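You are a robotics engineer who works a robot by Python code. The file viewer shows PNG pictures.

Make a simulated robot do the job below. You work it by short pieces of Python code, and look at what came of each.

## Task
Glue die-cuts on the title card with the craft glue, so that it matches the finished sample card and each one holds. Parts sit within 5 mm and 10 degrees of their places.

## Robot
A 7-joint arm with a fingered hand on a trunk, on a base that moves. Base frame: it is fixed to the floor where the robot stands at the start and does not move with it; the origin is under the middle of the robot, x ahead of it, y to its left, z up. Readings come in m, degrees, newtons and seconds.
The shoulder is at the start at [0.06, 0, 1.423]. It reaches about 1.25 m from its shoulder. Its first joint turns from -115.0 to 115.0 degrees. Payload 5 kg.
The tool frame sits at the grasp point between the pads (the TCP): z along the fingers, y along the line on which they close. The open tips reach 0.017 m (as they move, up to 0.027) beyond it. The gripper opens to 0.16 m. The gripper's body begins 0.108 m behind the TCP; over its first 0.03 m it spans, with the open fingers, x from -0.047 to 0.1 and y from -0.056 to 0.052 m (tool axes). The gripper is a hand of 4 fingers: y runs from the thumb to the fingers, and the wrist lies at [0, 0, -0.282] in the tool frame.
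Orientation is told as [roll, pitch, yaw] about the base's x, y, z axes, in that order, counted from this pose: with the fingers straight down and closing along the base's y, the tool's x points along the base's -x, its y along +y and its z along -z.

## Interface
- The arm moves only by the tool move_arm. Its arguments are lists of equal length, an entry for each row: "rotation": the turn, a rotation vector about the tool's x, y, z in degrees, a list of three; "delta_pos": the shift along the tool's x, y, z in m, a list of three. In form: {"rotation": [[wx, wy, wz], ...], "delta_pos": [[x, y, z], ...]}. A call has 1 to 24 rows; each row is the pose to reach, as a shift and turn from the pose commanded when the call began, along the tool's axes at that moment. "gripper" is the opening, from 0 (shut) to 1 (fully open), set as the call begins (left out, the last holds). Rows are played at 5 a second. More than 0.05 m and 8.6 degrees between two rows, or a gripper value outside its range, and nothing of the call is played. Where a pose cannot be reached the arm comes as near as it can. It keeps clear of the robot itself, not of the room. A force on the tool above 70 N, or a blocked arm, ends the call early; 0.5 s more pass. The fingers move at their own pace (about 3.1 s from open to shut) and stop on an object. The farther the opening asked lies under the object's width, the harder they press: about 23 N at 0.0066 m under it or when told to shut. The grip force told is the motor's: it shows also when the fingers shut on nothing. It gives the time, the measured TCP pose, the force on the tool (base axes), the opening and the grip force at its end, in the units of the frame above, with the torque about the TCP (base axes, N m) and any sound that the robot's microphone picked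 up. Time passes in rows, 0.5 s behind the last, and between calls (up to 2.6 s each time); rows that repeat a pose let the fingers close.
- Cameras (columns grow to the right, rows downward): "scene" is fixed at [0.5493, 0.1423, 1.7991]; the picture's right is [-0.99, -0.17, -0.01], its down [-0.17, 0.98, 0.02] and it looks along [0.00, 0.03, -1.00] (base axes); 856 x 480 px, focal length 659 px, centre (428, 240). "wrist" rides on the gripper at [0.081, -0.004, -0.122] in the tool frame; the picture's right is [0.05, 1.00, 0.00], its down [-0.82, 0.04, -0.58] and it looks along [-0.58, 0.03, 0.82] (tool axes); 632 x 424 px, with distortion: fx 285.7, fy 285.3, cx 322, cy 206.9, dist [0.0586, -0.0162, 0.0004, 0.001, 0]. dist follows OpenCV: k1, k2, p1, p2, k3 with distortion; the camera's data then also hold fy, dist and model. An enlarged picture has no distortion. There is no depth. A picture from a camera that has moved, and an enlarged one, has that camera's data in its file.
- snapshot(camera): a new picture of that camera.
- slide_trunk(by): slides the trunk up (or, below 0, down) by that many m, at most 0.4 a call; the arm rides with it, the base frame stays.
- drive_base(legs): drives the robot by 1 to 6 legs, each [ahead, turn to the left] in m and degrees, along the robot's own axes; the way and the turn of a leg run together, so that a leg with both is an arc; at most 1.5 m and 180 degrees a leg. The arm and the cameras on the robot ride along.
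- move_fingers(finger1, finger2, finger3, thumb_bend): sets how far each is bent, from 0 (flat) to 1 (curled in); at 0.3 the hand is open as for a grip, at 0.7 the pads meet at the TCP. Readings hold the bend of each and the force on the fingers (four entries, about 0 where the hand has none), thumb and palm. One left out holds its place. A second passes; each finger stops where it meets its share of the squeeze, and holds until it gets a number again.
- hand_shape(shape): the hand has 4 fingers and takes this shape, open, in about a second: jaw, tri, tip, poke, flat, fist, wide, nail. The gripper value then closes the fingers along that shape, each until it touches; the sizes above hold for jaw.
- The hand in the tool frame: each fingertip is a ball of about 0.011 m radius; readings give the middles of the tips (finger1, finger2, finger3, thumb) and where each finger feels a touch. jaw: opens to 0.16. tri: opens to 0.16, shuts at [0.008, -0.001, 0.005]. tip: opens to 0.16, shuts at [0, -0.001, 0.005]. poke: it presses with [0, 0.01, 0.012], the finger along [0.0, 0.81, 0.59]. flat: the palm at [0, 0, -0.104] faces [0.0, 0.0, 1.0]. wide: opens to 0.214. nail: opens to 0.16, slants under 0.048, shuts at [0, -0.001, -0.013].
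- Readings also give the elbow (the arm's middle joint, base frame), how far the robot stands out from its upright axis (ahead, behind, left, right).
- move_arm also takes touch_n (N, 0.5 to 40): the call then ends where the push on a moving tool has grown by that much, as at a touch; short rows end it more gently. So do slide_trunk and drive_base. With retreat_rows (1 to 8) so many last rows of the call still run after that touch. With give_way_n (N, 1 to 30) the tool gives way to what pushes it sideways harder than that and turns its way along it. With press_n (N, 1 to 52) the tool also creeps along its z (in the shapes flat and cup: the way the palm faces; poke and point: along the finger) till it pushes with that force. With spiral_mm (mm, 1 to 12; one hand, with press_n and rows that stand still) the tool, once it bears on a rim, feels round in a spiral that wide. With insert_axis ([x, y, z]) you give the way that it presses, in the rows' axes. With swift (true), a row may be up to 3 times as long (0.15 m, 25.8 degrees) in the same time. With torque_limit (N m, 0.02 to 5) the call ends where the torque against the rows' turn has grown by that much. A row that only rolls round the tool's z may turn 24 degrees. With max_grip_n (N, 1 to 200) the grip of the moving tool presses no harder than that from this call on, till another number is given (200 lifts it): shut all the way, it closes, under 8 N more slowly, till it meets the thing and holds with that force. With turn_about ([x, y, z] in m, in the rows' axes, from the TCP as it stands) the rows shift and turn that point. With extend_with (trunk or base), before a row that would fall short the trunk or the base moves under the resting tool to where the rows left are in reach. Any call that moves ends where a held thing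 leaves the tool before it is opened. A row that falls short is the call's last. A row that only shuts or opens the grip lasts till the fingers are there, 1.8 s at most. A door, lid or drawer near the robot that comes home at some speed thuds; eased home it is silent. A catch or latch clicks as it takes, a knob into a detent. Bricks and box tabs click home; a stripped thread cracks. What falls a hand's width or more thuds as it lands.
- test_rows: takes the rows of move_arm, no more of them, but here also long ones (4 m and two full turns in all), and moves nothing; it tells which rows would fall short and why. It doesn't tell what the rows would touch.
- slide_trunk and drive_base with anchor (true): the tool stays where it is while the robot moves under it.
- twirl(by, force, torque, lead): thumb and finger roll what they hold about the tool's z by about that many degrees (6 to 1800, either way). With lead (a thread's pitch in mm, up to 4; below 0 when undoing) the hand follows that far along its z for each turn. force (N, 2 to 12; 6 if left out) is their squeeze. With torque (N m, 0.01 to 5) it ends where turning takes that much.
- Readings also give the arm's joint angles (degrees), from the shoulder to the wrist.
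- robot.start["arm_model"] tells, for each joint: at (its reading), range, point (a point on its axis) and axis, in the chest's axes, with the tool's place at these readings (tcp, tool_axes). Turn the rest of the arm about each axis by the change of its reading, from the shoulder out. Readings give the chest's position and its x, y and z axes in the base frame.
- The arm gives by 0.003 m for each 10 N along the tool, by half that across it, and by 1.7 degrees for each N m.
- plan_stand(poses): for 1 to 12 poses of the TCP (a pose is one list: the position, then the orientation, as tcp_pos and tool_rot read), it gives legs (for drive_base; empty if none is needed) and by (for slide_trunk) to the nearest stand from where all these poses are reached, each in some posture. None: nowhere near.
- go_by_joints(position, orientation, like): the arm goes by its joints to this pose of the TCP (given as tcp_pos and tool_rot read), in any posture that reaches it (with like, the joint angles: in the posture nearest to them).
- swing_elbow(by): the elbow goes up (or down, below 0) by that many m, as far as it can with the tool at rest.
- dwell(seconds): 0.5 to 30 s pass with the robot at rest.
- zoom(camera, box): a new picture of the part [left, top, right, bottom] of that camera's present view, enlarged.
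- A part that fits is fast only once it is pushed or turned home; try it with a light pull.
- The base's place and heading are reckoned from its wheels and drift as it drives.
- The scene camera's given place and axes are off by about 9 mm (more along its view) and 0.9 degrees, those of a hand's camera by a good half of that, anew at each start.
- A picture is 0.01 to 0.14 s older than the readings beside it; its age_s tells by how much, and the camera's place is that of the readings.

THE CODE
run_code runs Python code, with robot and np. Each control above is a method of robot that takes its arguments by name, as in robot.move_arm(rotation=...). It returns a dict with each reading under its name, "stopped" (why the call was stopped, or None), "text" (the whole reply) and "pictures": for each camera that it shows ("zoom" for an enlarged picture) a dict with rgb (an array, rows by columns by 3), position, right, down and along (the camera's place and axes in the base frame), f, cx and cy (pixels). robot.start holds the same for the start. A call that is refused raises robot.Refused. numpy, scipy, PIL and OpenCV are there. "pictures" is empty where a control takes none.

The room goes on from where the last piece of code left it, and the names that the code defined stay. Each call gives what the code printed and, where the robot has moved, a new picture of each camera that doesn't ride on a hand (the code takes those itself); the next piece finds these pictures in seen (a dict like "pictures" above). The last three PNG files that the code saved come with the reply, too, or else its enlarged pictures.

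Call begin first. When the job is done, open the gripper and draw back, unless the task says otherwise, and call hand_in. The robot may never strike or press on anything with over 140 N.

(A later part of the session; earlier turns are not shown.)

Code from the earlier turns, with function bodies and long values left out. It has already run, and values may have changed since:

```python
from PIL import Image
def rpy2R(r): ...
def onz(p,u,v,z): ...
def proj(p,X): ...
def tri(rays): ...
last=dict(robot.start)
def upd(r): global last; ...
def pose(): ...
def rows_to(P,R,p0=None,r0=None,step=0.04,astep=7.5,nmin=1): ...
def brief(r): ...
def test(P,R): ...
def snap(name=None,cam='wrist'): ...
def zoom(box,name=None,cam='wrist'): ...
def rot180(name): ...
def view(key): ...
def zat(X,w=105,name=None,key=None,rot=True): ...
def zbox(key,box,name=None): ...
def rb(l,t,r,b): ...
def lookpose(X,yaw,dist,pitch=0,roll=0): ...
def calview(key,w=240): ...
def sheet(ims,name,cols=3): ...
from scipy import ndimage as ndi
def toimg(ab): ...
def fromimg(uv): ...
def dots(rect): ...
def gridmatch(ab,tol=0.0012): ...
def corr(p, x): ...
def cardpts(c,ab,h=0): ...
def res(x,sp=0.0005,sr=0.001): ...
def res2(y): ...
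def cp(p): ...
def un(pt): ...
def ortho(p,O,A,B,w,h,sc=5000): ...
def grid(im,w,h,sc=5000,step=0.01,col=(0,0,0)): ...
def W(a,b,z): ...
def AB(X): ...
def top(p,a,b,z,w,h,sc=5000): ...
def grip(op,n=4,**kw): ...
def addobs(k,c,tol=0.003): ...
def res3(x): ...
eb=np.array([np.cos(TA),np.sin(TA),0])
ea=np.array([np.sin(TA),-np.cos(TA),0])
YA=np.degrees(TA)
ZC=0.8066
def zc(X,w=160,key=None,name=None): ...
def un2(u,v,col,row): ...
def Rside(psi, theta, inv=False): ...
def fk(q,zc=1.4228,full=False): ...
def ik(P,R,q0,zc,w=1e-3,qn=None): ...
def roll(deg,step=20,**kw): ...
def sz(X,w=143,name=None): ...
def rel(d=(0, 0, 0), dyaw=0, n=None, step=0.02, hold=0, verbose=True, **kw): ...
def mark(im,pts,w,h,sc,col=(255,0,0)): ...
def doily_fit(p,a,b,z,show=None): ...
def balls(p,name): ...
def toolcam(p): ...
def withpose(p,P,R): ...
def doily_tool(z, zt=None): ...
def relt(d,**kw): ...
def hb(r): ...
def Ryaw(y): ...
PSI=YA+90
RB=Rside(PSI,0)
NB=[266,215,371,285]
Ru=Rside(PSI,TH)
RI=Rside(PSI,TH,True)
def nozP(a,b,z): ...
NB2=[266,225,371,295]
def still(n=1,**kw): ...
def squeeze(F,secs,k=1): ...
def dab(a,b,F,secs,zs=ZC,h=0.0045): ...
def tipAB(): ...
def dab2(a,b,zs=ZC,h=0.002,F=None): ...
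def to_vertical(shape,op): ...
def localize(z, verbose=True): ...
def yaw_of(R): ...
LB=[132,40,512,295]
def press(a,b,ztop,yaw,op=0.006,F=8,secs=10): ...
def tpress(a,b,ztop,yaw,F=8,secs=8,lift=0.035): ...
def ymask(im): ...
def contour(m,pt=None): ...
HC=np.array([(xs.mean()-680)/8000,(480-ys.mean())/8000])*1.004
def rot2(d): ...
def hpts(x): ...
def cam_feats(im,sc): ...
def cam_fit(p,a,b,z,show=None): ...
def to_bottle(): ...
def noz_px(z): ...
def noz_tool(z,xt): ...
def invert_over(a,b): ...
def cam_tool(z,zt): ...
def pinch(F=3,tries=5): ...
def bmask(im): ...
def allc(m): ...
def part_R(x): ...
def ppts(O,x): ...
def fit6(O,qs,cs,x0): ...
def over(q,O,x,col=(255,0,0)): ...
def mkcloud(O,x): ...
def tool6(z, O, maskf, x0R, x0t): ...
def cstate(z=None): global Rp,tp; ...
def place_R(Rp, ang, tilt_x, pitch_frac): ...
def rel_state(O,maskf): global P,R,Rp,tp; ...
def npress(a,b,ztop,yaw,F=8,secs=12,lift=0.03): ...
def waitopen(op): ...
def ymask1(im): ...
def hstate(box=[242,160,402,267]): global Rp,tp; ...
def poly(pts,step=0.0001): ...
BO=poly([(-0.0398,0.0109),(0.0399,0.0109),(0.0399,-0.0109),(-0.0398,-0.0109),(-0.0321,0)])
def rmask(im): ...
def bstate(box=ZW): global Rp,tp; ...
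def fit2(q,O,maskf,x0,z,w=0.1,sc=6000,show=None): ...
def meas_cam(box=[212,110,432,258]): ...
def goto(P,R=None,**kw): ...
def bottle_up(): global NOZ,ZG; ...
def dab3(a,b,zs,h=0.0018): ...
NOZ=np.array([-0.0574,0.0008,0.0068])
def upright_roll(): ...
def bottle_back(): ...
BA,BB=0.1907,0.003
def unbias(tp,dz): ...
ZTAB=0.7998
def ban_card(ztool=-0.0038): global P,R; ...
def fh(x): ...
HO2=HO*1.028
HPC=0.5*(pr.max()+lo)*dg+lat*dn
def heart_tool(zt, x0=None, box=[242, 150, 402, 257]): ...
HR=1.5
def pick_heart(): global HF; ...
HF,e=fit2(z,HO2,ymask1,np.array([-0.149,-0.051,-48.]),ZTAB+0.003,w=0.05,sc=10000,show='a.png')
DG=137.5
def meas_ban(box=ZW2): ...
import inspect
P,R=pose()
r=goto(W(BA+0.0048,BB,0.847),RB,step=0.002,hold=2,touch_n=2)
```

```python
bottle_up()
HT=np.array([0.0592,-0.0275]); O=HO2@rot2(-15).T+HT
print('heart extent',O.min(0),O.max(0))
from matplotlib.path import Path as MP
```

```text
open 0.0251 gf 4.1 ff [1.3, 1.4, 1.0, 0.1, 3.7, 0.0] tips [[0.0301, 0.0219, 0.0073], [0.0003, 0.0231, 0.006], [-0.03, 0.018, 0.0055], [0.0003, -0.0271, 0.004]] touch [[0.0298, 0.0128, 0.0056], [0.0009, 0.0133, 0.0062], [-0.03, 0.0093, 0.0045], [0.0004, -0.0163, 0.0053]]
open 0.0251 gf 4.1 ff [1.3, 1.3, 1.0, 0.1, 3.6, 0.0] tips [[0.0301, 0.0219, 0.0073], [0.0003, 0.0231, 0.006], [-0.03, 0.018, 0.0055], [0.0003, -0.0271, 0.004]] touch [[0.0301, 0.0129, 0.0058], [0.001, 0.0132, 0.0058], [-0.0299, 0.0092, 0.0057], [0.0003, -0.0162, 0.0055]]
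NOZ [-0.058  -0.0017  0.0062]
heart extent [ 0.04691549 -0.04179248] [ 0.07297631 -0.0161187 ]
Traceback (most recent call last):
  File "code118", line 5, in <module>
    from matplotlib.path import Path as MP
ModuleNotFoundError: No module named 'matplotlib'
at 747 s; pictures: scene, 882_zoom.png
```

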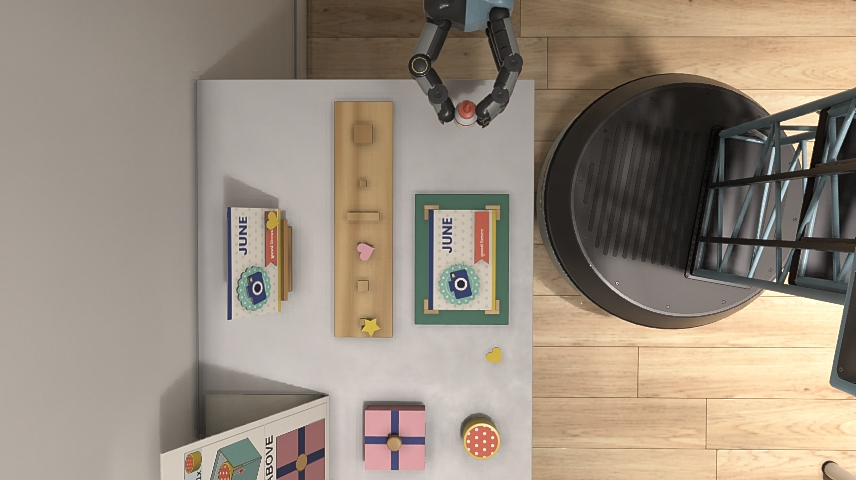

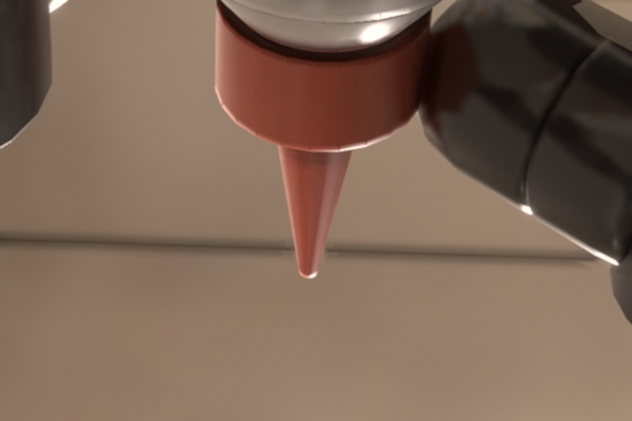

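```python
import cv2
sc_=20000; im=np.zeros((800,800),np.uint8)
# order outline by angle
Oc=HO2@rot2(-15).T; ang=np.arctan2(Oc[:,1],Oc[:,0]); Os=Oc[np.argsort(ang)]
cv2.fillPoly(im,[np.round(np.c_[400+Os[:,0]*sc_,400-Os[:,1]*sc_]).astype(np.int32)],255)
dt=ndi.distance_transform_edt(im>0)/sc_
v,u=np.unravel_index(dt.argmax(),dt.shape); print('incircle',dt.max(),(u-400)/sc_,(400-v)/sc_, 'area',(im>0).sum()/sc_**2)
for p in [(0,0),(-0.0035,0.002),(0.004,0.0),(0,-0.003),(-0.003,0.001),(0.003,-0.001)]:
    print(p, dt[int(400-p[1]*sc_),int(400+p[0]*sc_)].round(4))
Image.fromarray(im).save('a.png')
P=nozP(0.059,-0.0275,0.9); P[2]=0.96
goto(P,Ru,step=0.035,verbose=False); print(last['joint angles'])
for sg in (1,-1):
    print(sg,robot.test_rows(rotation=[[0,0,sg*20*(i+1)] for i in range(9)],delta_pos=[[0,0,0]]*9)['text'])
```

```text
incircle 0.00823771813064759 -0.0006 -0.00235 area 0.00041923
(0, 0) 0.0058
(-0.0035, 0.002) 0.0058
(0.004, 0.0) 0.0058
(0, -0.003) 0.0074
(-0.003, 0.001) 0.0062
(0.003, -0.001) 0.0066
[30.9, 71.5, 18.3, 116.5, 53.7, 50.0, 95.0]
1 would fall short: row 5, 6, 7, 8, 9 (row 5: joint 7 at its end (1 is at the shoulder); short by 0.0 m and 6.0 degrees; another posture of the arm reaches the last pose; with extend_with the robot looks for a place from which the rows are in reach)
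fingertips at the last pose, as now bent (base frame): [[0.505, 0.173, 0.984], [0.507, 0.161, 0.957], [0.505, 0.149, 0.929], [0.459, 0.15, 0.958]]
-1 every row is in reach
fingertips at the last pose, as now bent (base frame): [[0.505, 0.173, 0.984], [0.507, 0.161, 0.957], [0.505, 0.149, 0.929], [0.459, 0.15, 0.958]]
at 749 s; pictures: scene, a.png
```

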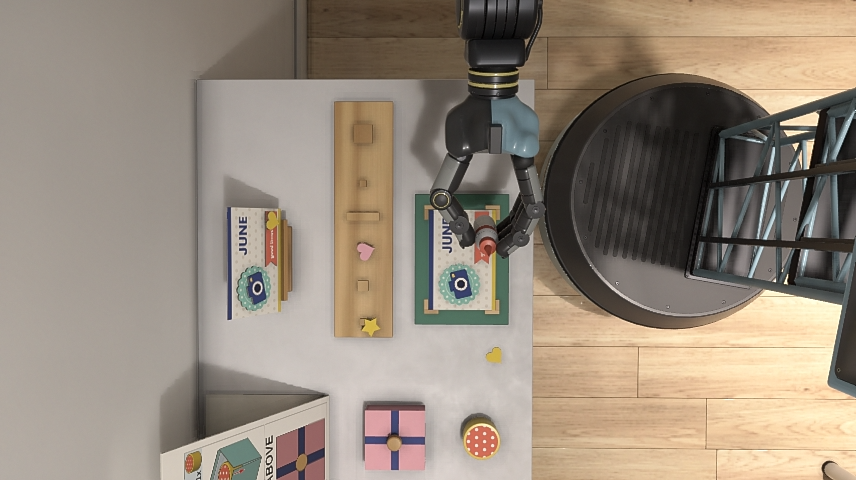

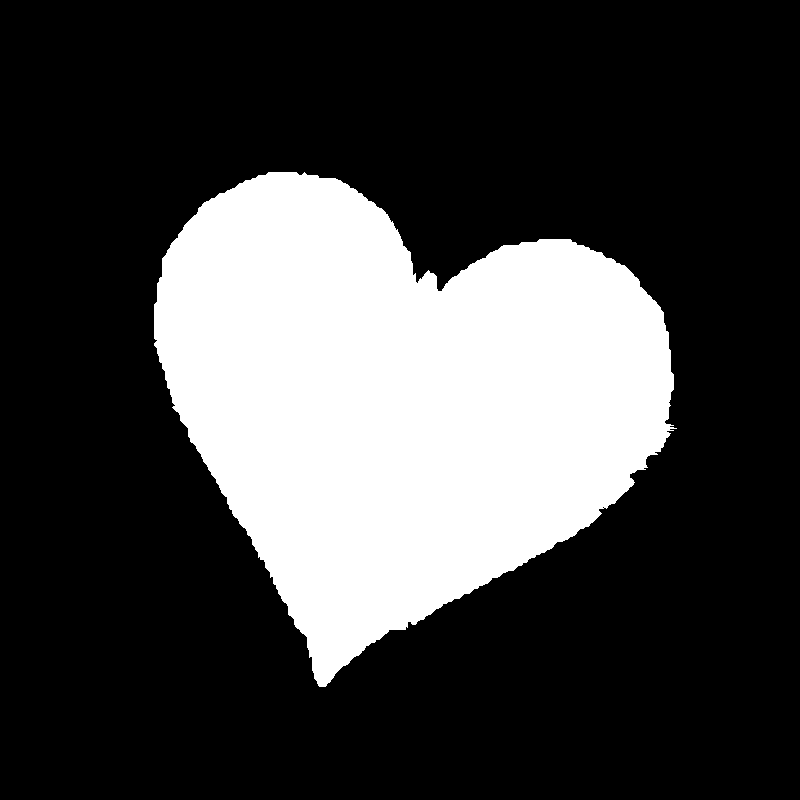

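```python
roll(-180,step=18)
goto(nozP(0.056,-0.0275,ZC+0.03),RI,step=0.025,verbose=False)
hb(last)
z=zoom([176,190,456,378],'a.png'); P,R=localize(z)
print(AB(P+R@NOZ).round(4))
z2=zoom(NB,'b.png'); print('NOZ now',noz_tool(z2,NOZ[0]).round(4))
Ob=BO@rot2(0).T+np.array([0.0347,-0.0293]); print(Ob.min(0),Ob.max(0))
```

```text
t 751.3 pos [0.4867, 0.1499, 0.9607] rot [-0.7, 68.1, -80.8] F [0.3, -0.8, 0.5] open 0.025 gf 3.9 stopped None
[59.8, 89.7, 48.4, 117.1, -6.5, 33.9, -32.8]
open 0.025 gf 4.4 ff [1.2, 1.4, 1.0, 0.1, 3.5, 0.0] tips [[0.0301, 0.0219, 0.0073], [0.0003, 0.0231, 0.006], [-0.03, 0.018, 0.0055], [0.0003, -0.0271, 0.004]] touch [[0.0306, 0.0132, 0.0053], [-0.0006, 0.0134, 0.0056], [-0.0303, 0.0093, 0.0057], [-0.0003, -0.0162, 0.0047]]
loc n 6 d [-1.  -1.5 -0.2] [-0.01  0.11 -0.01]
[ 0.0556 -0.0283  0.8349]
NOZ now [-0.058  -0.0004 -0.0138]
[-0.0051 -0.0402] [ 0.0746 -0.0184]
at 752 s; pictures: scene, a.png, b.png
```

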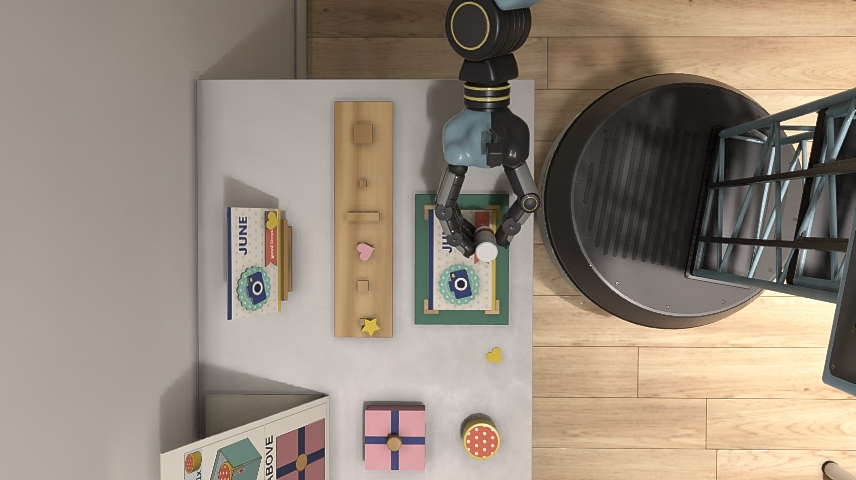

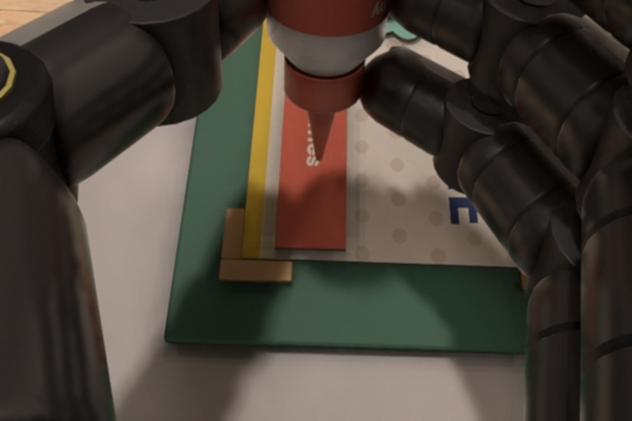

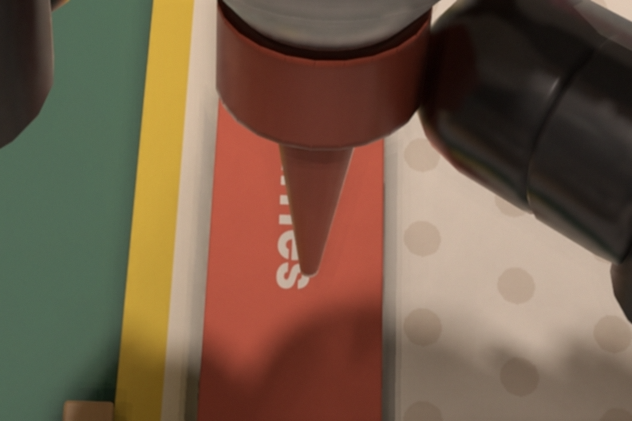

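```python
im1=dab3(0.0560,-0.0275,ZC+0.003,h=0.001)
im2=zoom(NB2)['rgb']
Image.fromarray(np.hstack([im1,im2])).save('a.png')
z=zoom([176,190,456,378]); P,R=localize(z); q=withpose(zoom([236,215,396,322]),P,R)
im=top(q,0.059,-0.0275,ZC+0.003,0.05,0.05,10000); im=grid(im,0.05,0.05,10000)
for a_,b_ in HO2@rot2(-15).T+HT-np.array([0.059,-0.0275]):
    im[int(round((0.025-b_)*1e4)),int(round((a_+0.025)*1e4))]=(0,255,255)
Image.fromarray(im).save('b.png')
```

```text
few dots 2
few dots 2
dab [ 0.0565 -0.0267  0.8103] [-0.5, 0.3, -0.3] None 753.9
loc n 4 d [ 1.1 -0.6 -2.2] [-0.03  0.01  0.03]
at 755 s; pictures: scene, a.png, b.png
```

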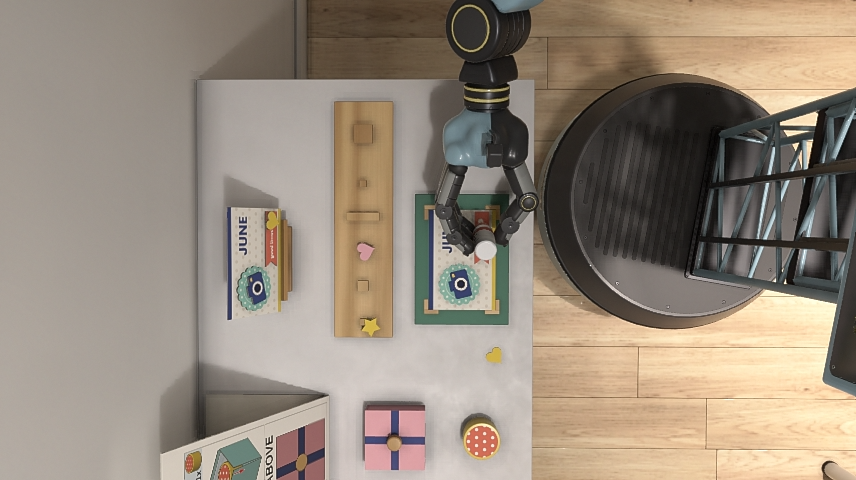

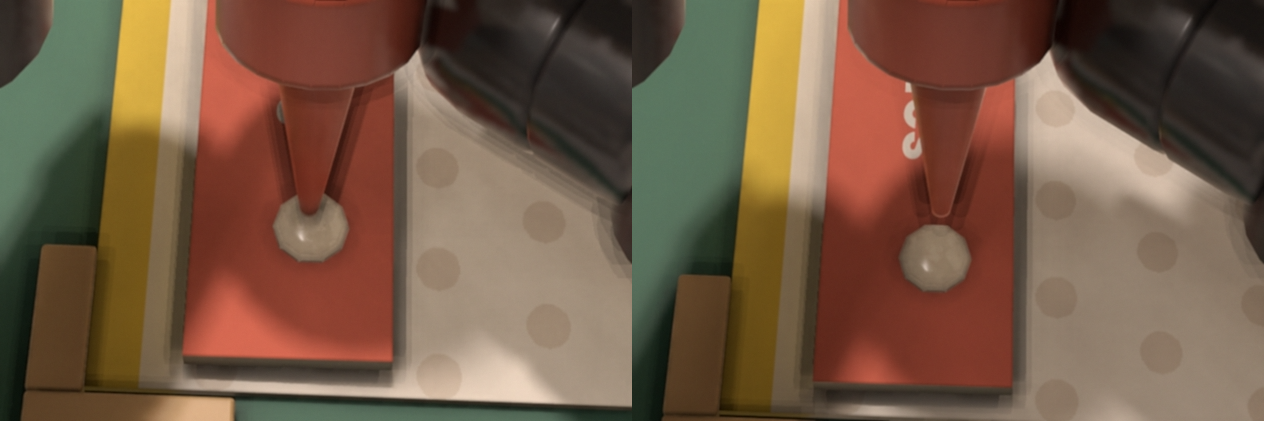

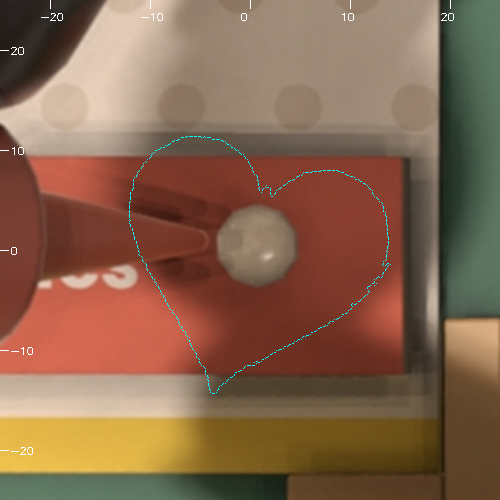

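```python
rel(-0.0055*ea+0.0012*eb,n=1,hold=1,verbose=False)
P,R=pose(); print(AB(P+R@NOZ).round(4))
r=rel((0,0,0.8110-(P+R@NOZ)[2]),n=2,touch_n=1.5,hold=1)
im1=zoom(NB2)['rgb']; P,R=pose(); print(AB(P+R@NOZ).round(4))
rel((0,0,0.016),n=2,verbose=False)
im2=zoom(NB2)['rgb']
Image.fromarray(np.hstack([im1,im2])).save('a.png')
z=zoom([176,190,456,378]); P,R=localize(z); q=withpose(zoom([236,215,396,322]),P,R)
im=top(q,0.059,-0.0275,ZC+0.003,0.05,0.05,10000); im=grid(im,0.05,0.05,10000)
for a_,b_ in HO2@rot2(-15).T+HT-np.array([0.059,-0.0275]):
    im[int(round((0.025-b_)*1e4)),int(round((a_+0.025)*1e4))]=(0,255,255)
Image.fromarray(im).save('b.png')
```

```text
[ 0.0505 -0.0274  0.8206]
t 756.0 pos [0.4848, 0.1587, 0.8684] rot [0.6, 67.8, -79.2] F [-0.4, -0.3, -0.5] open 0.025 gf 4.1 stopped None
[ 0.0512 -0.0271  0.8123]
loc n 5 d [ 0.  -2.2 -0.1] [-0.02  0.03 -0.14]
at 757 s; pictures: scene, a.png, b.png
```

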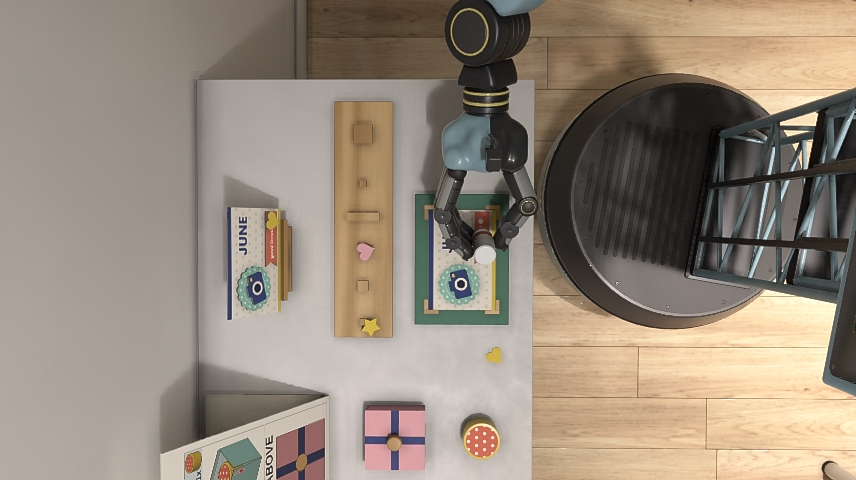

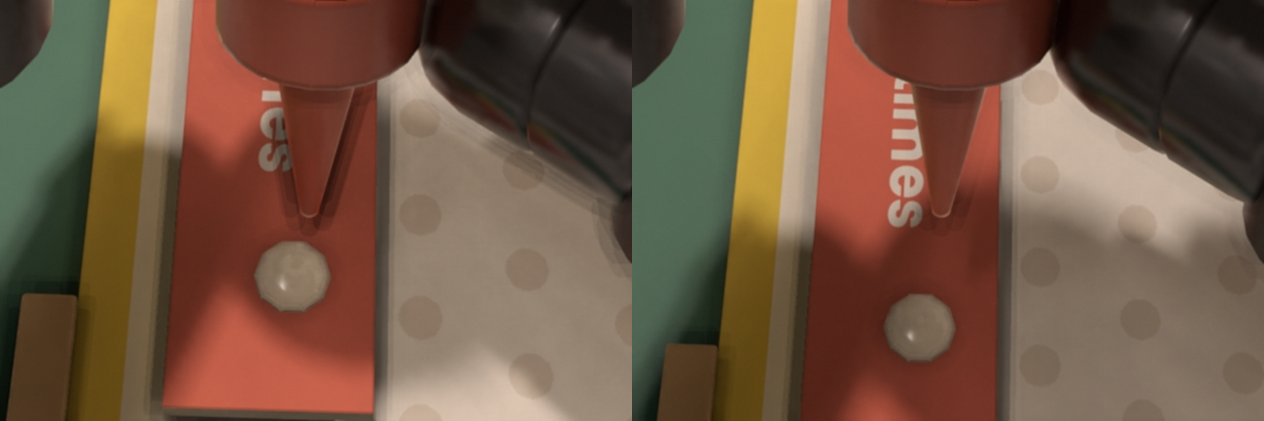

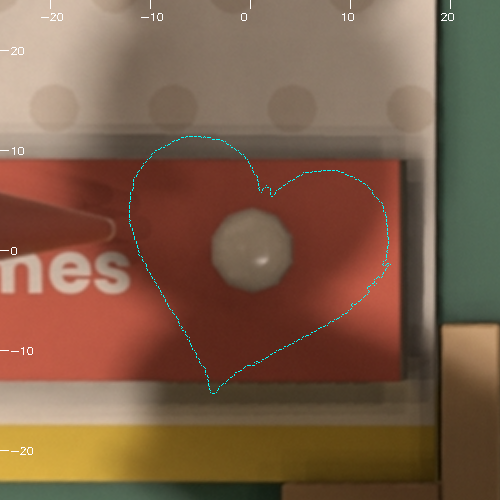

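```python
P,R=pose(); print(AB(P+R@NOZ).round(4))
r=rel(W(0.0512,-0.0268,0.8140)-(P+R@NOZ),n=2,hold=1,verbose=False)
P,R=pose(); print(AB(P+R@NOZ).round(4))
r=rel(W(0.0512,-0.0268,0.8100)-(P+R@NOZ),n=2,touch_n=1.5,hold=1)
im1=zoom(NB2)['rgb']; P,R=pose(); print(AB(P+R@NOZ).round(4))
rel((0,0,0.016),n=2,verbose=False)
im2=zoom(NB2)['rgb']
Image.fromarray(np.hstack([im1,im2])).save('a.png')
z=zoom([176,190,456,378]); P,R=localize(z); q=withpose(zoom([236,215,396,322]),P,R)
im=top(q,0.059,-0.0275,ZC+0.003,0.05,0.05,10000); im=grid(im,0.05,0.05,10000)
for a_,b_ in HO2@rot2(-15).T+HT-np.array([0.059,-0.0275]):
    im[int(round((0.025-b_)*1e4)),int(round((a_+0.025)*1e4))]=(0,255,255)
Image.fromarray(im).save('b.png')
```

```text
[ 0.0502 -0.0257  0.828 ]
[ 0.0522 -0.027   0.8119]
t 758.5 pos [0.4846, 0.1581, 0.8677] rot [0.6, 67.7, -79.2] F [-0.3, 0.3, 0.2] open 0.025 gf 4.2 stopped None
[ 0.0519 -0.0274  0.8117]
loc n 5 d [ 1.  -1.9  0.1] [-0.02 -0.02 -0.14]
at 759 s; pictures: scene, a.png, b.png
```

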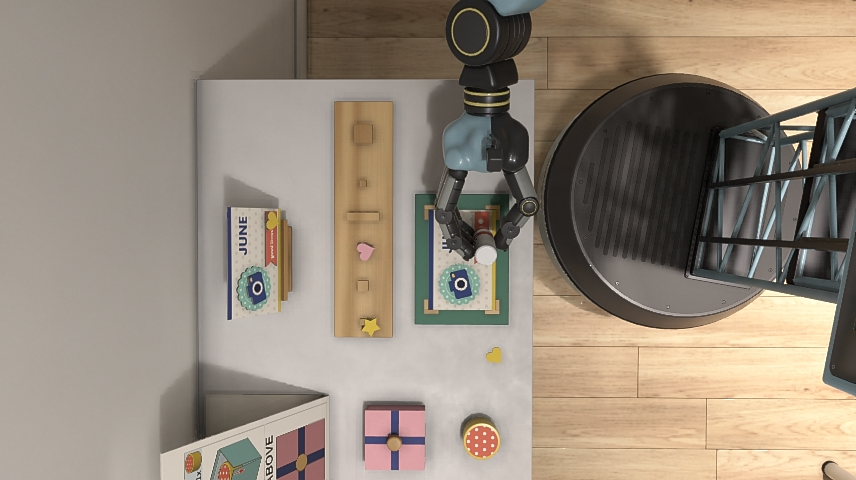

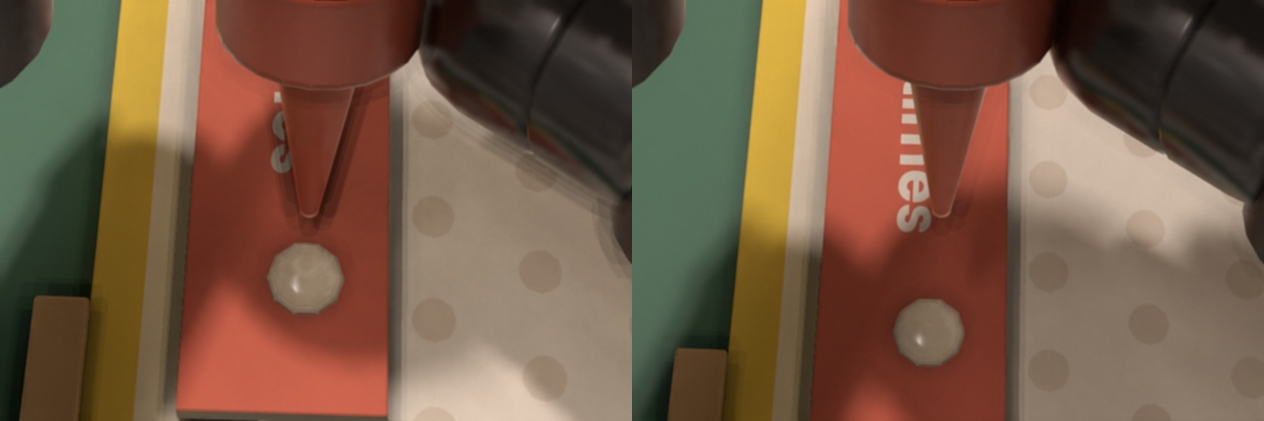

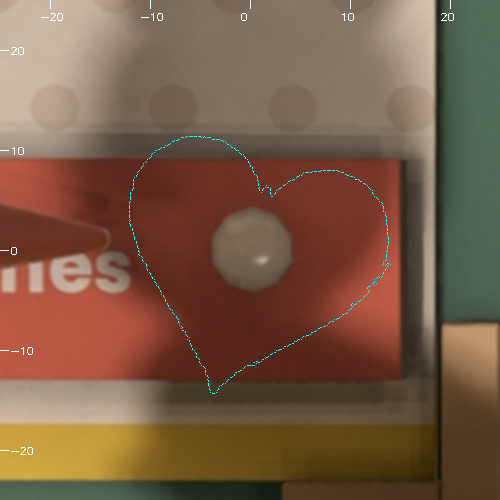

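```python
P,R=pose(); print(AB(P+R@NOZ).round(4))
r=rel(W(0.0512,-0.0265,0.8150)-(P+R@NOZ),n=2,hold=1,verbose=False)
P,R=pose(); print(AB(P+R@NOZ).round(4))
r=rel(W(0.0512,-0.0265,0.8085)-(P+R@NOZ),n=4,touch_n=1.5,hold=1)
im1=zoom(NB2)['rgb']; P,R=pose(); print(AB(P+R@NOZ).round(4))
rel((0,0,0.016),n=2,verbose=False)
im2=zoom(NB2)['rgb']
Image.fromarray(np.hstack([im1,im2])).save('a.png')
z=zoom([176,190,456,378]); P,R=localize(z); q=withpose(zoom([236,215,396,322]),P,R)
im=top(q,0.059,-0.0275,ZC+0.003,0.05,0.05,10000); im=grid(im,0.05,0.05,10000)
for a_,b_ in HO2@rot2(-15).T+HT-np.array([0.059,-0.0275]):
    im[int(round((0.025-b_)*1e4)),int(round((a_+0.025)*1e4))]=(0,255,255)
Image.fromarray(im).save('b.png')
```

```text
[ 0.0499 -0.0278  0.8281]
[ 0.0513 -0.0257  0.8146]
t 761.7 pos [0.4857, 0.1577, 0.8641] rot [0.6, 67.6, -79.2] F [1.3, 0.2, 0.5] open 0.025 gf 4.3 stopped stopped in row 5: the force on the tool changed by as much as was asked; the commanded pose now lies on the row's line, as far along as the tool got
[ 0.0526 -0.0263  0.8081]
loc n 6 d [-0.4 -0.7 -0. ] [ 0.01  0.1  -0.15]
at 762 s; pictures: scene, a.png, b.png
```

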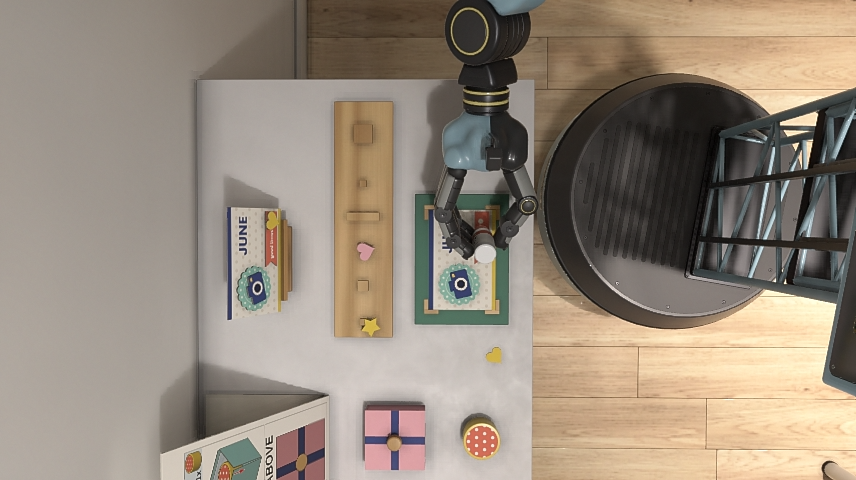

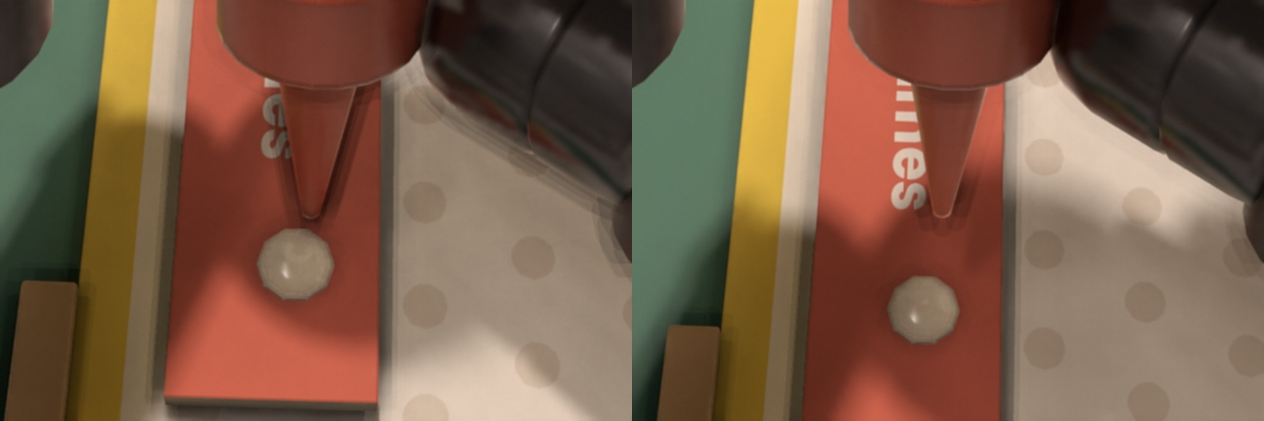

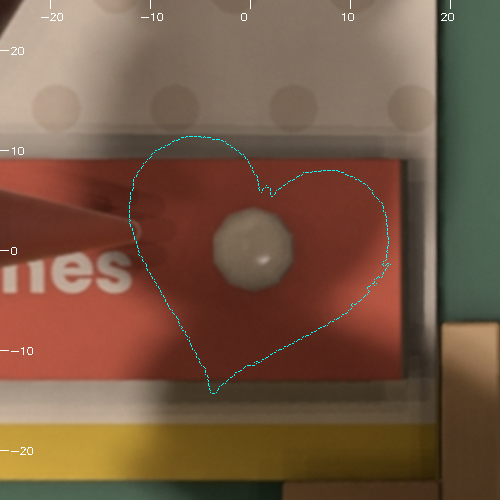

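```python
P=nozP(0.059,-0.0275,0.9);P[2]=0.96;goto(P,RI,verbose=False)
im=bottle_back(); Image.fromarray(im).save('a.png')
goto(W(0.28,0,1.0),Rside(PSI,30),step=0.045,astep=8.3,verbose=False); print(last['joint angles'],last['t'])
for sg in (1,-1):
    print(sg,robot.test_rows(rotation=[[0,0,sg*20*(i+1)] for i in range(9)],delta_pos=[[0,0,0]]*9)['text'])
sz(W(0.2,0,0.85),143,'b.png');
```

```text
t 765.6 pos [0.4851, 0.1511, 0.9599] rot [0.3, -68.3, 99.7] F [0.2, -0.7, 0.1] open 0.0251 gf 4.2 stopped None
[29.8, 70.5, 17.4, 116.9, 54.7, 51.1, 94.7]
[37.8, 83.0, 12.7, 91.6, 42.1, 85.1, 102.9]
t 769.2 pos [0.5383, 0.0032, 0.8479] rot [44.8, -89.6, 55.1] F [-0.6, -0.1, 1.0] open 0.0249 gf 3.9 stopped stopped in row 4: the force on the tool changed by as much as was asked; the commanded pose now lies on the row's line, as far along as the tool got
open 0.0249 gf 3.9 ff [1.0, 1.3, 0.9, 0.0, 3.2, 0.0] tips [[0.0301, 0.0219, 0.0073], [0.0003, 0.0231, 0.006], [-0.03, 0.018, 0.0055], [0.0003, -0.0271, 0.004]] touch [[0.0297, 0.0126, 0.0059], [0.0005, 0.0136, 0.0061], [-0.0302, 0.0089, 0.0059], [0.0004, -0.0162, 0.0058]]
open 0.0696 gf 0.1 ff [0.0, 0.0, 0.1, 0.1, 0.0, 0.0] tips [[0.0295, 0.0445, 0.0069], [-0.0005, 0.0453, 0.0068], [-0.0291, 0.0449, 0.0065], [0.0, -0.0474, 0.0038]] touch None
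t 772.1 pos [0.5507, -0.0697, 0.8543] rot [37.4, -89.6, 62.5] F [-0.1, -0.6, 0.5] open 0.0696 gf 0.1 stopped None
[51.1, 65.7, 25.8, 103.3, 21.3, 59.2, 121.1] 773.4
1 would fall short: row 5, 6, 7, 8, 9 (row 5: joint 6, 7 at its end (1 is at the shoulder); short by 0.002 m and 8.0 degrees; another posture of the arm reaches the last pose; with extend_with the robot looks for a place from which the rows are in reach)
fingertips at the last pose, as now bent (base frame): [[0.594, -0.05, 1.021], [0.597, -0.066, 0.996], [0.6, -0.08, 0.97], [0.506, -0.084, 0.997]]
-1 every row is in reach
fingertips at the last pose, as now bent (base frame): [[0.594, -0.05, 1.021], [0.597, -0.066, 0.996], [0.6, -0.08, 0.97], [0.506, -0.084, 0.997]]
at 773 s; pictures: scene, a.png, b.png
```

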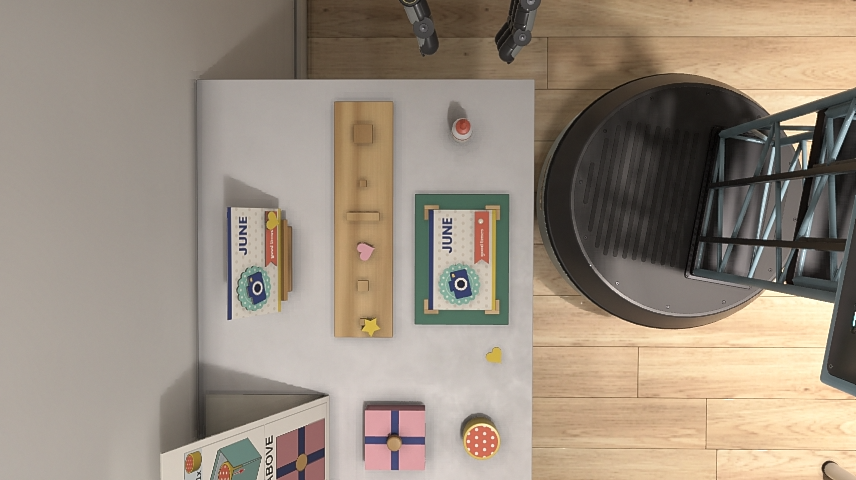

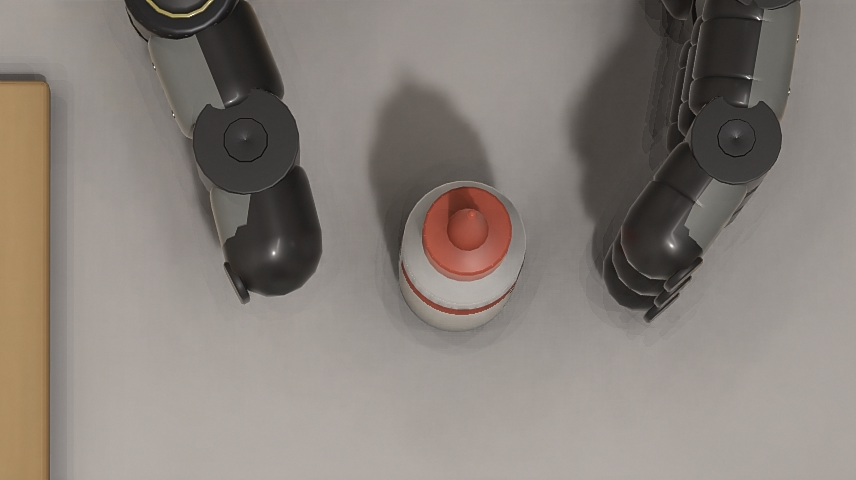

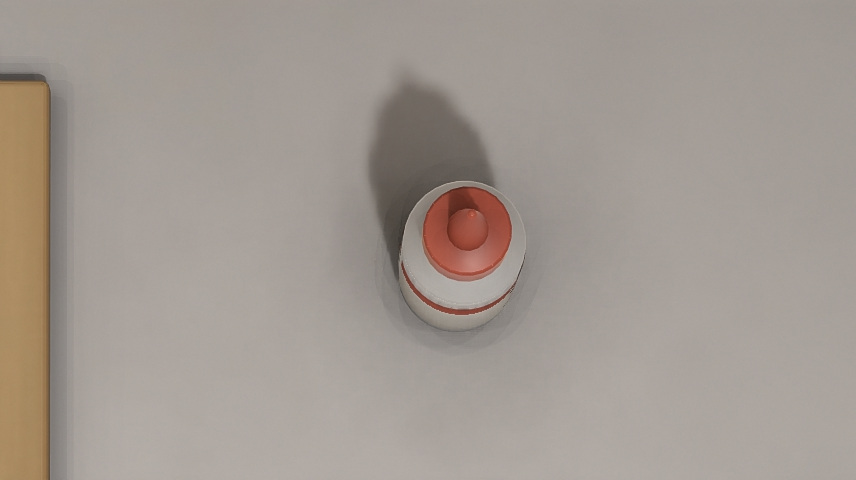

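```python
roll(-180,step=22.5)
goto(W(0.21,0.11,0.99),[0,0,YA-90],step=0.045,astep=8.3,verbose=False)
upd(robot.hand_shape(shape='nail'))
yaw=YA+HF[2]+DG-180; Rq=rpy2R([HR,0,yaw]); c=HF[:2]+rot2(HF[2])@HPC
print(test(W(c[0],c[1],0.85),Rq))
goto(W(c[0],c[1],0.87),Rq,gripper=0.025/0.16,step=0.04,verbose=False); waitopen(0.025)
goto(W(c[0],c[1],0.809),Rq,step=0.015,hold=1,verbose=False)
P,R=pose(); x,pt,e=heart_tool(P[2]-ZTAB-0.003); print(x,pt.round(4),e); brief(last); hb(last); print(last['joint angles'])
zoom([242,150,402,257],'b.png');
```

```text
t 775.4 pos [0.5534, -0.0781, 0.9986] rot [0.0, 60.2, -79.8] F [-0.6, -0.4, 1.0] open 0.0697 gf 0.0 stopped None
[77.9, 94.3, 65.6, 102.5, -33.4, 64.3, -12.7]
every row is in reach
fingertips at the last pose, as now bent (base frame): [[0.543, 0.385, 0.864], [0.518, 0.35, 0.844], [0.55, 0.325, 0.861], [0.342, 0.319, 0.84]]
[1.00000e-04 0.00000e+00 4.23583e+01] [0.0022 0.0015 0.006 ] 0.18
t 784.2 pos [0.4294, 0.3366, 0.8088] rot [1.6, 0.0, -80.0] F [0.0, 0.1, 0.4] open 0.0253 gf 0.0 stopped None
open 0.0253 gf 0.0 ff [0.0, 0.0, 0.1, 0.1, 0.1, 0.0] tips [[0.0294, 0.1234, -0.0128], [0.0001, 0.0229, -0.0128], [-0.0298, 0.1244, -0.0147], [0.0002, -0.0252, -0.0137]] touch None
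[-6.9, 76.7, 37.7, 117.9, -107.0, 38.7, 117.2]
at 784 s; pictures: scene, a.png, b.png
```

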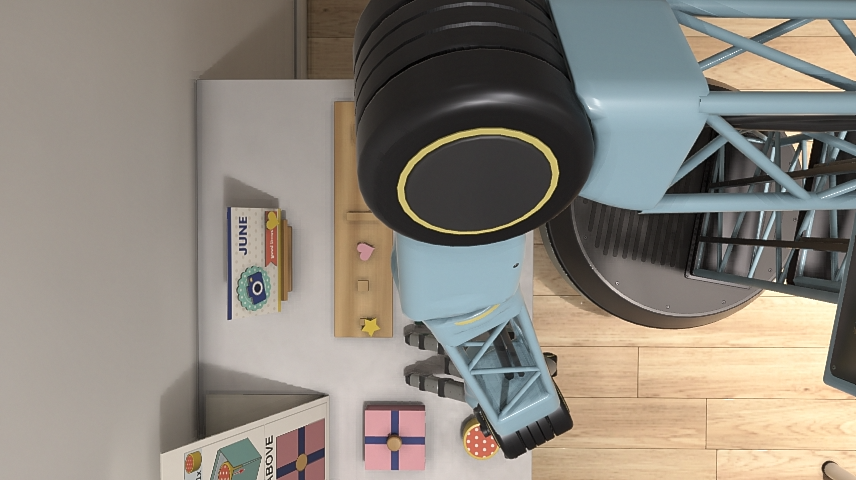

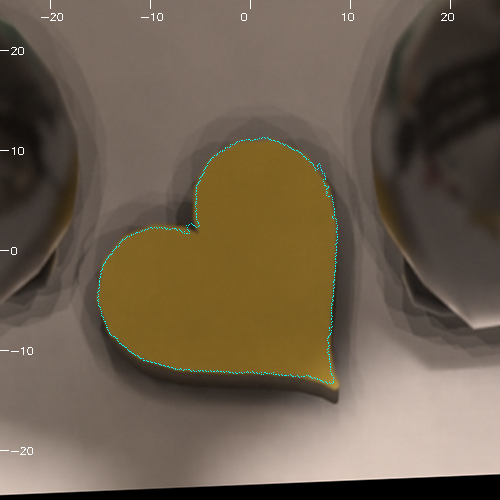

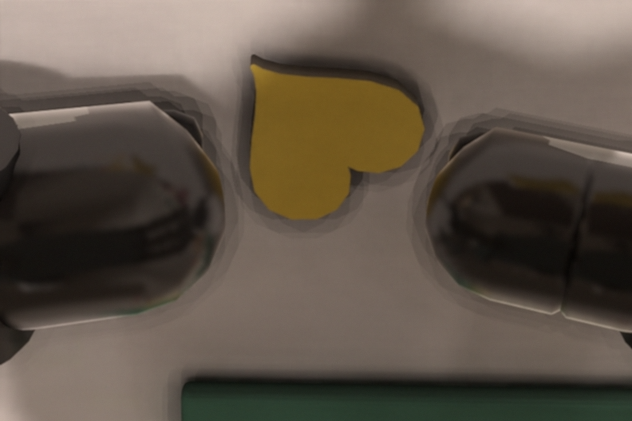

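```python
print(test(W(0.059,-0.0275,0.84),rpy2R([2,0,-47])))
r=rel(R@[pt[0],pt[1]+0.0006,0]+[0,0,0.7972-P[2]],dyaw=x[2]-(180-DG),n=5,touch_n=2.5,verbose=False)
r=still(4,press_n=2.5); hb(r); brief(r)
x,pt,e=heart_tool(-0.0036); print(x,pt.round(4),e)
```

```text
every row is in reach
fingertips at the last pose, as now bent (base frame): [[0.555, 0.241, 0.858], [0.503, 0.151, 0.854], [0.597, 0.198, 0.859], [0.467, 0.119, 0.854]]
open 0.0254 gf 0.0 ff [0.0, 0.0, 0.0, 0.0, 2.6, 0.0] tips [[0.0294, 0.1234, -0.0128], [0.0001, 0.0229, -0.0128], [-0.0298, 0.1244, -0.0147], [0.0002, -0.0252, -0.0137]] touch [None, None, None, [-0.0001, -0.0247, -0.0015]]
t 787.0 pos [0.4298, 0.339, 0.7985] rot [1.5, 0.0, -80.0] F [-0.1, -0.5, 1.9] open 0.0254 gf 0.0 stopped None
[2.1000e-03 5.0000e-03 4.2358e+01] [-0.0028 -0.0002 -0.0036] 0.12
at 787 s; pictures: scene, a.png
```

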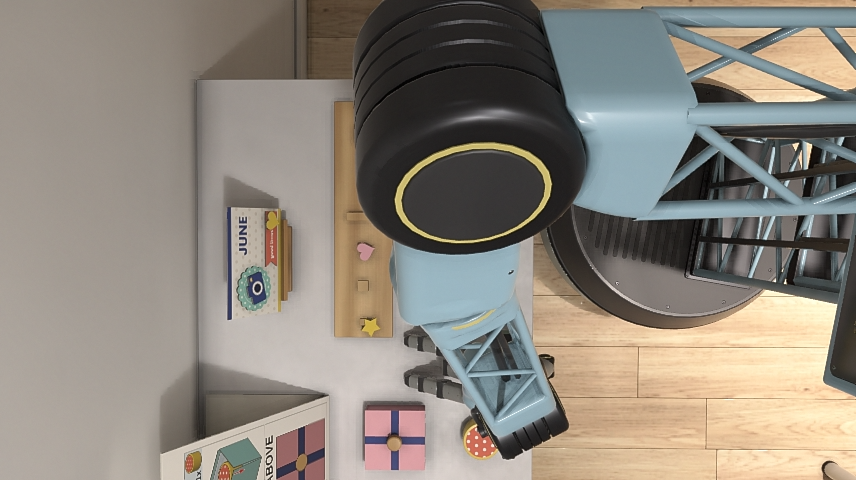

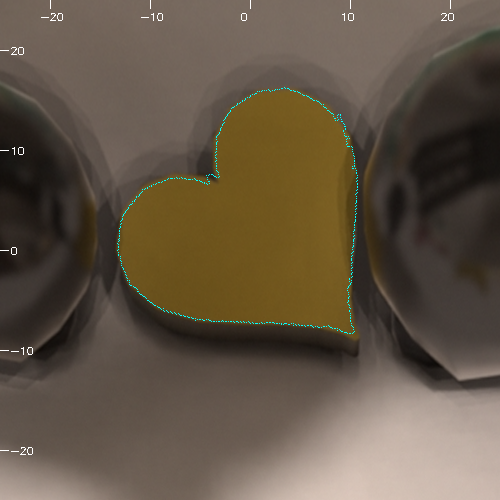

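```python
P,R=pose()
r=rel(R@[pt[0]*0.85,pt[1]+0.0005,0]+[0,0,0.002],n=1,hold=1,verbose=False)
P,R=pose(); x,pt,e=heart_tool(P[2]-ZTAB-0.003-0.0005); print(x,pt.round(4),e)
r=rel((0,0,0.7972-P[2]),n=2,touch_n=2.5,verbose=False)
r=still(4,press_n=2.5); hb(r); brief(r)
x,pt,e=heart_tool(-0.0036); print(x,pt.round(4),e)
```

```text
[3.30000e-03 2.50000e-03 4.23836e+01] [-0.0003 -0.0015 -0.0024] 0.14
open 0.0251 gf 0.0 ff [0.1, 0.0, 0.1, 0.0, 3.6, 0.0] tips [[0.0294, 0.1234, -0.0128], [0.0001, 0.0229, -0.0128], [-0.0298, 0.1244, -0.0147], [0.0002, -0.0252, -0.0137]] touch [None, None, None, [0.0002, -0.0245, -0.0025]]
t 789.8 pos [0.4316, 0.338, 0.7989] rot [1.6, 0.0, -79.9] F [0.4, -0.3, 2.5] open 0.0251 gf 0.0 stopped None
[3.0000e-03 2.5000e-03 4.2351e+01] [-0.0003 -0.0011 -0.0036] 0.11
at 790 s; pictures: scene, a.png
```

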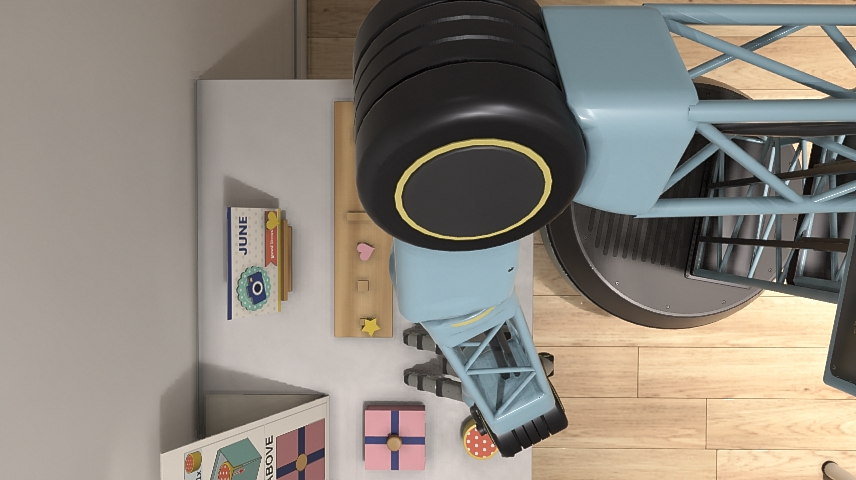

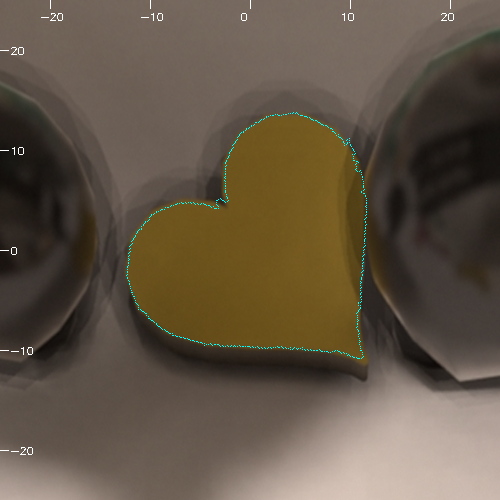

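```python
r=still(4,press_n=2.5,gripper=0.0128/0.16,max_grip_n=2.5); hb(r)
r=rel((0,0,0.010),n=3,hold=1); hb(r)
x,pt,e=heart_tool(-0.0038); print(x,pt.round(4),e)
zoom([242,150,402,257],'b.png');
```

```text
open 0.0167 gf 2.5 ff [1.0, 1.7, 0.0, 0.0, 2.3, 0.0] tips [[0.03, 0.1148, -0.0079], [-0.0004, 0.0176, -0.0118], [-0.0303, 0.1184, -0.0092], [-0.0003, -0.0222, -0.0138]] touch [[0.0304, 0.1151, 0.0021], [-0.0005, 0.0112, -0.0036], None, [0.0004, -0.0159, -0.0026]]
t 793.0 pos [0.4322, 0.3356, 0.8086] rot [1.6, 0.0, -79.9] F [0.9, 0.6, 0.3] open 0.0167 gf 2.8 stopped None
open 0.0167 gf 2.8 ff [0.1, 1.7, 0.0, 0.0, 1.7, 0.1] tips [[0.0299, 0.1136, -0.0057], [-0.0004, 0.0176, -0.0118], [-0.0303, 0.1184, -0.0092], [-0.0003, -0.0222, -0.0138]] touch [None, [-0.0014, 0.0112, -0.0031], None, [0.0001, -0.0141, -0.0025]]
[3.3000e-03 2.7000e-03 4.2421e+01] [-0.0005 -0.0014 -0.0038] 0.16
at 793 s; pictures: scene, a.png, b.png
```

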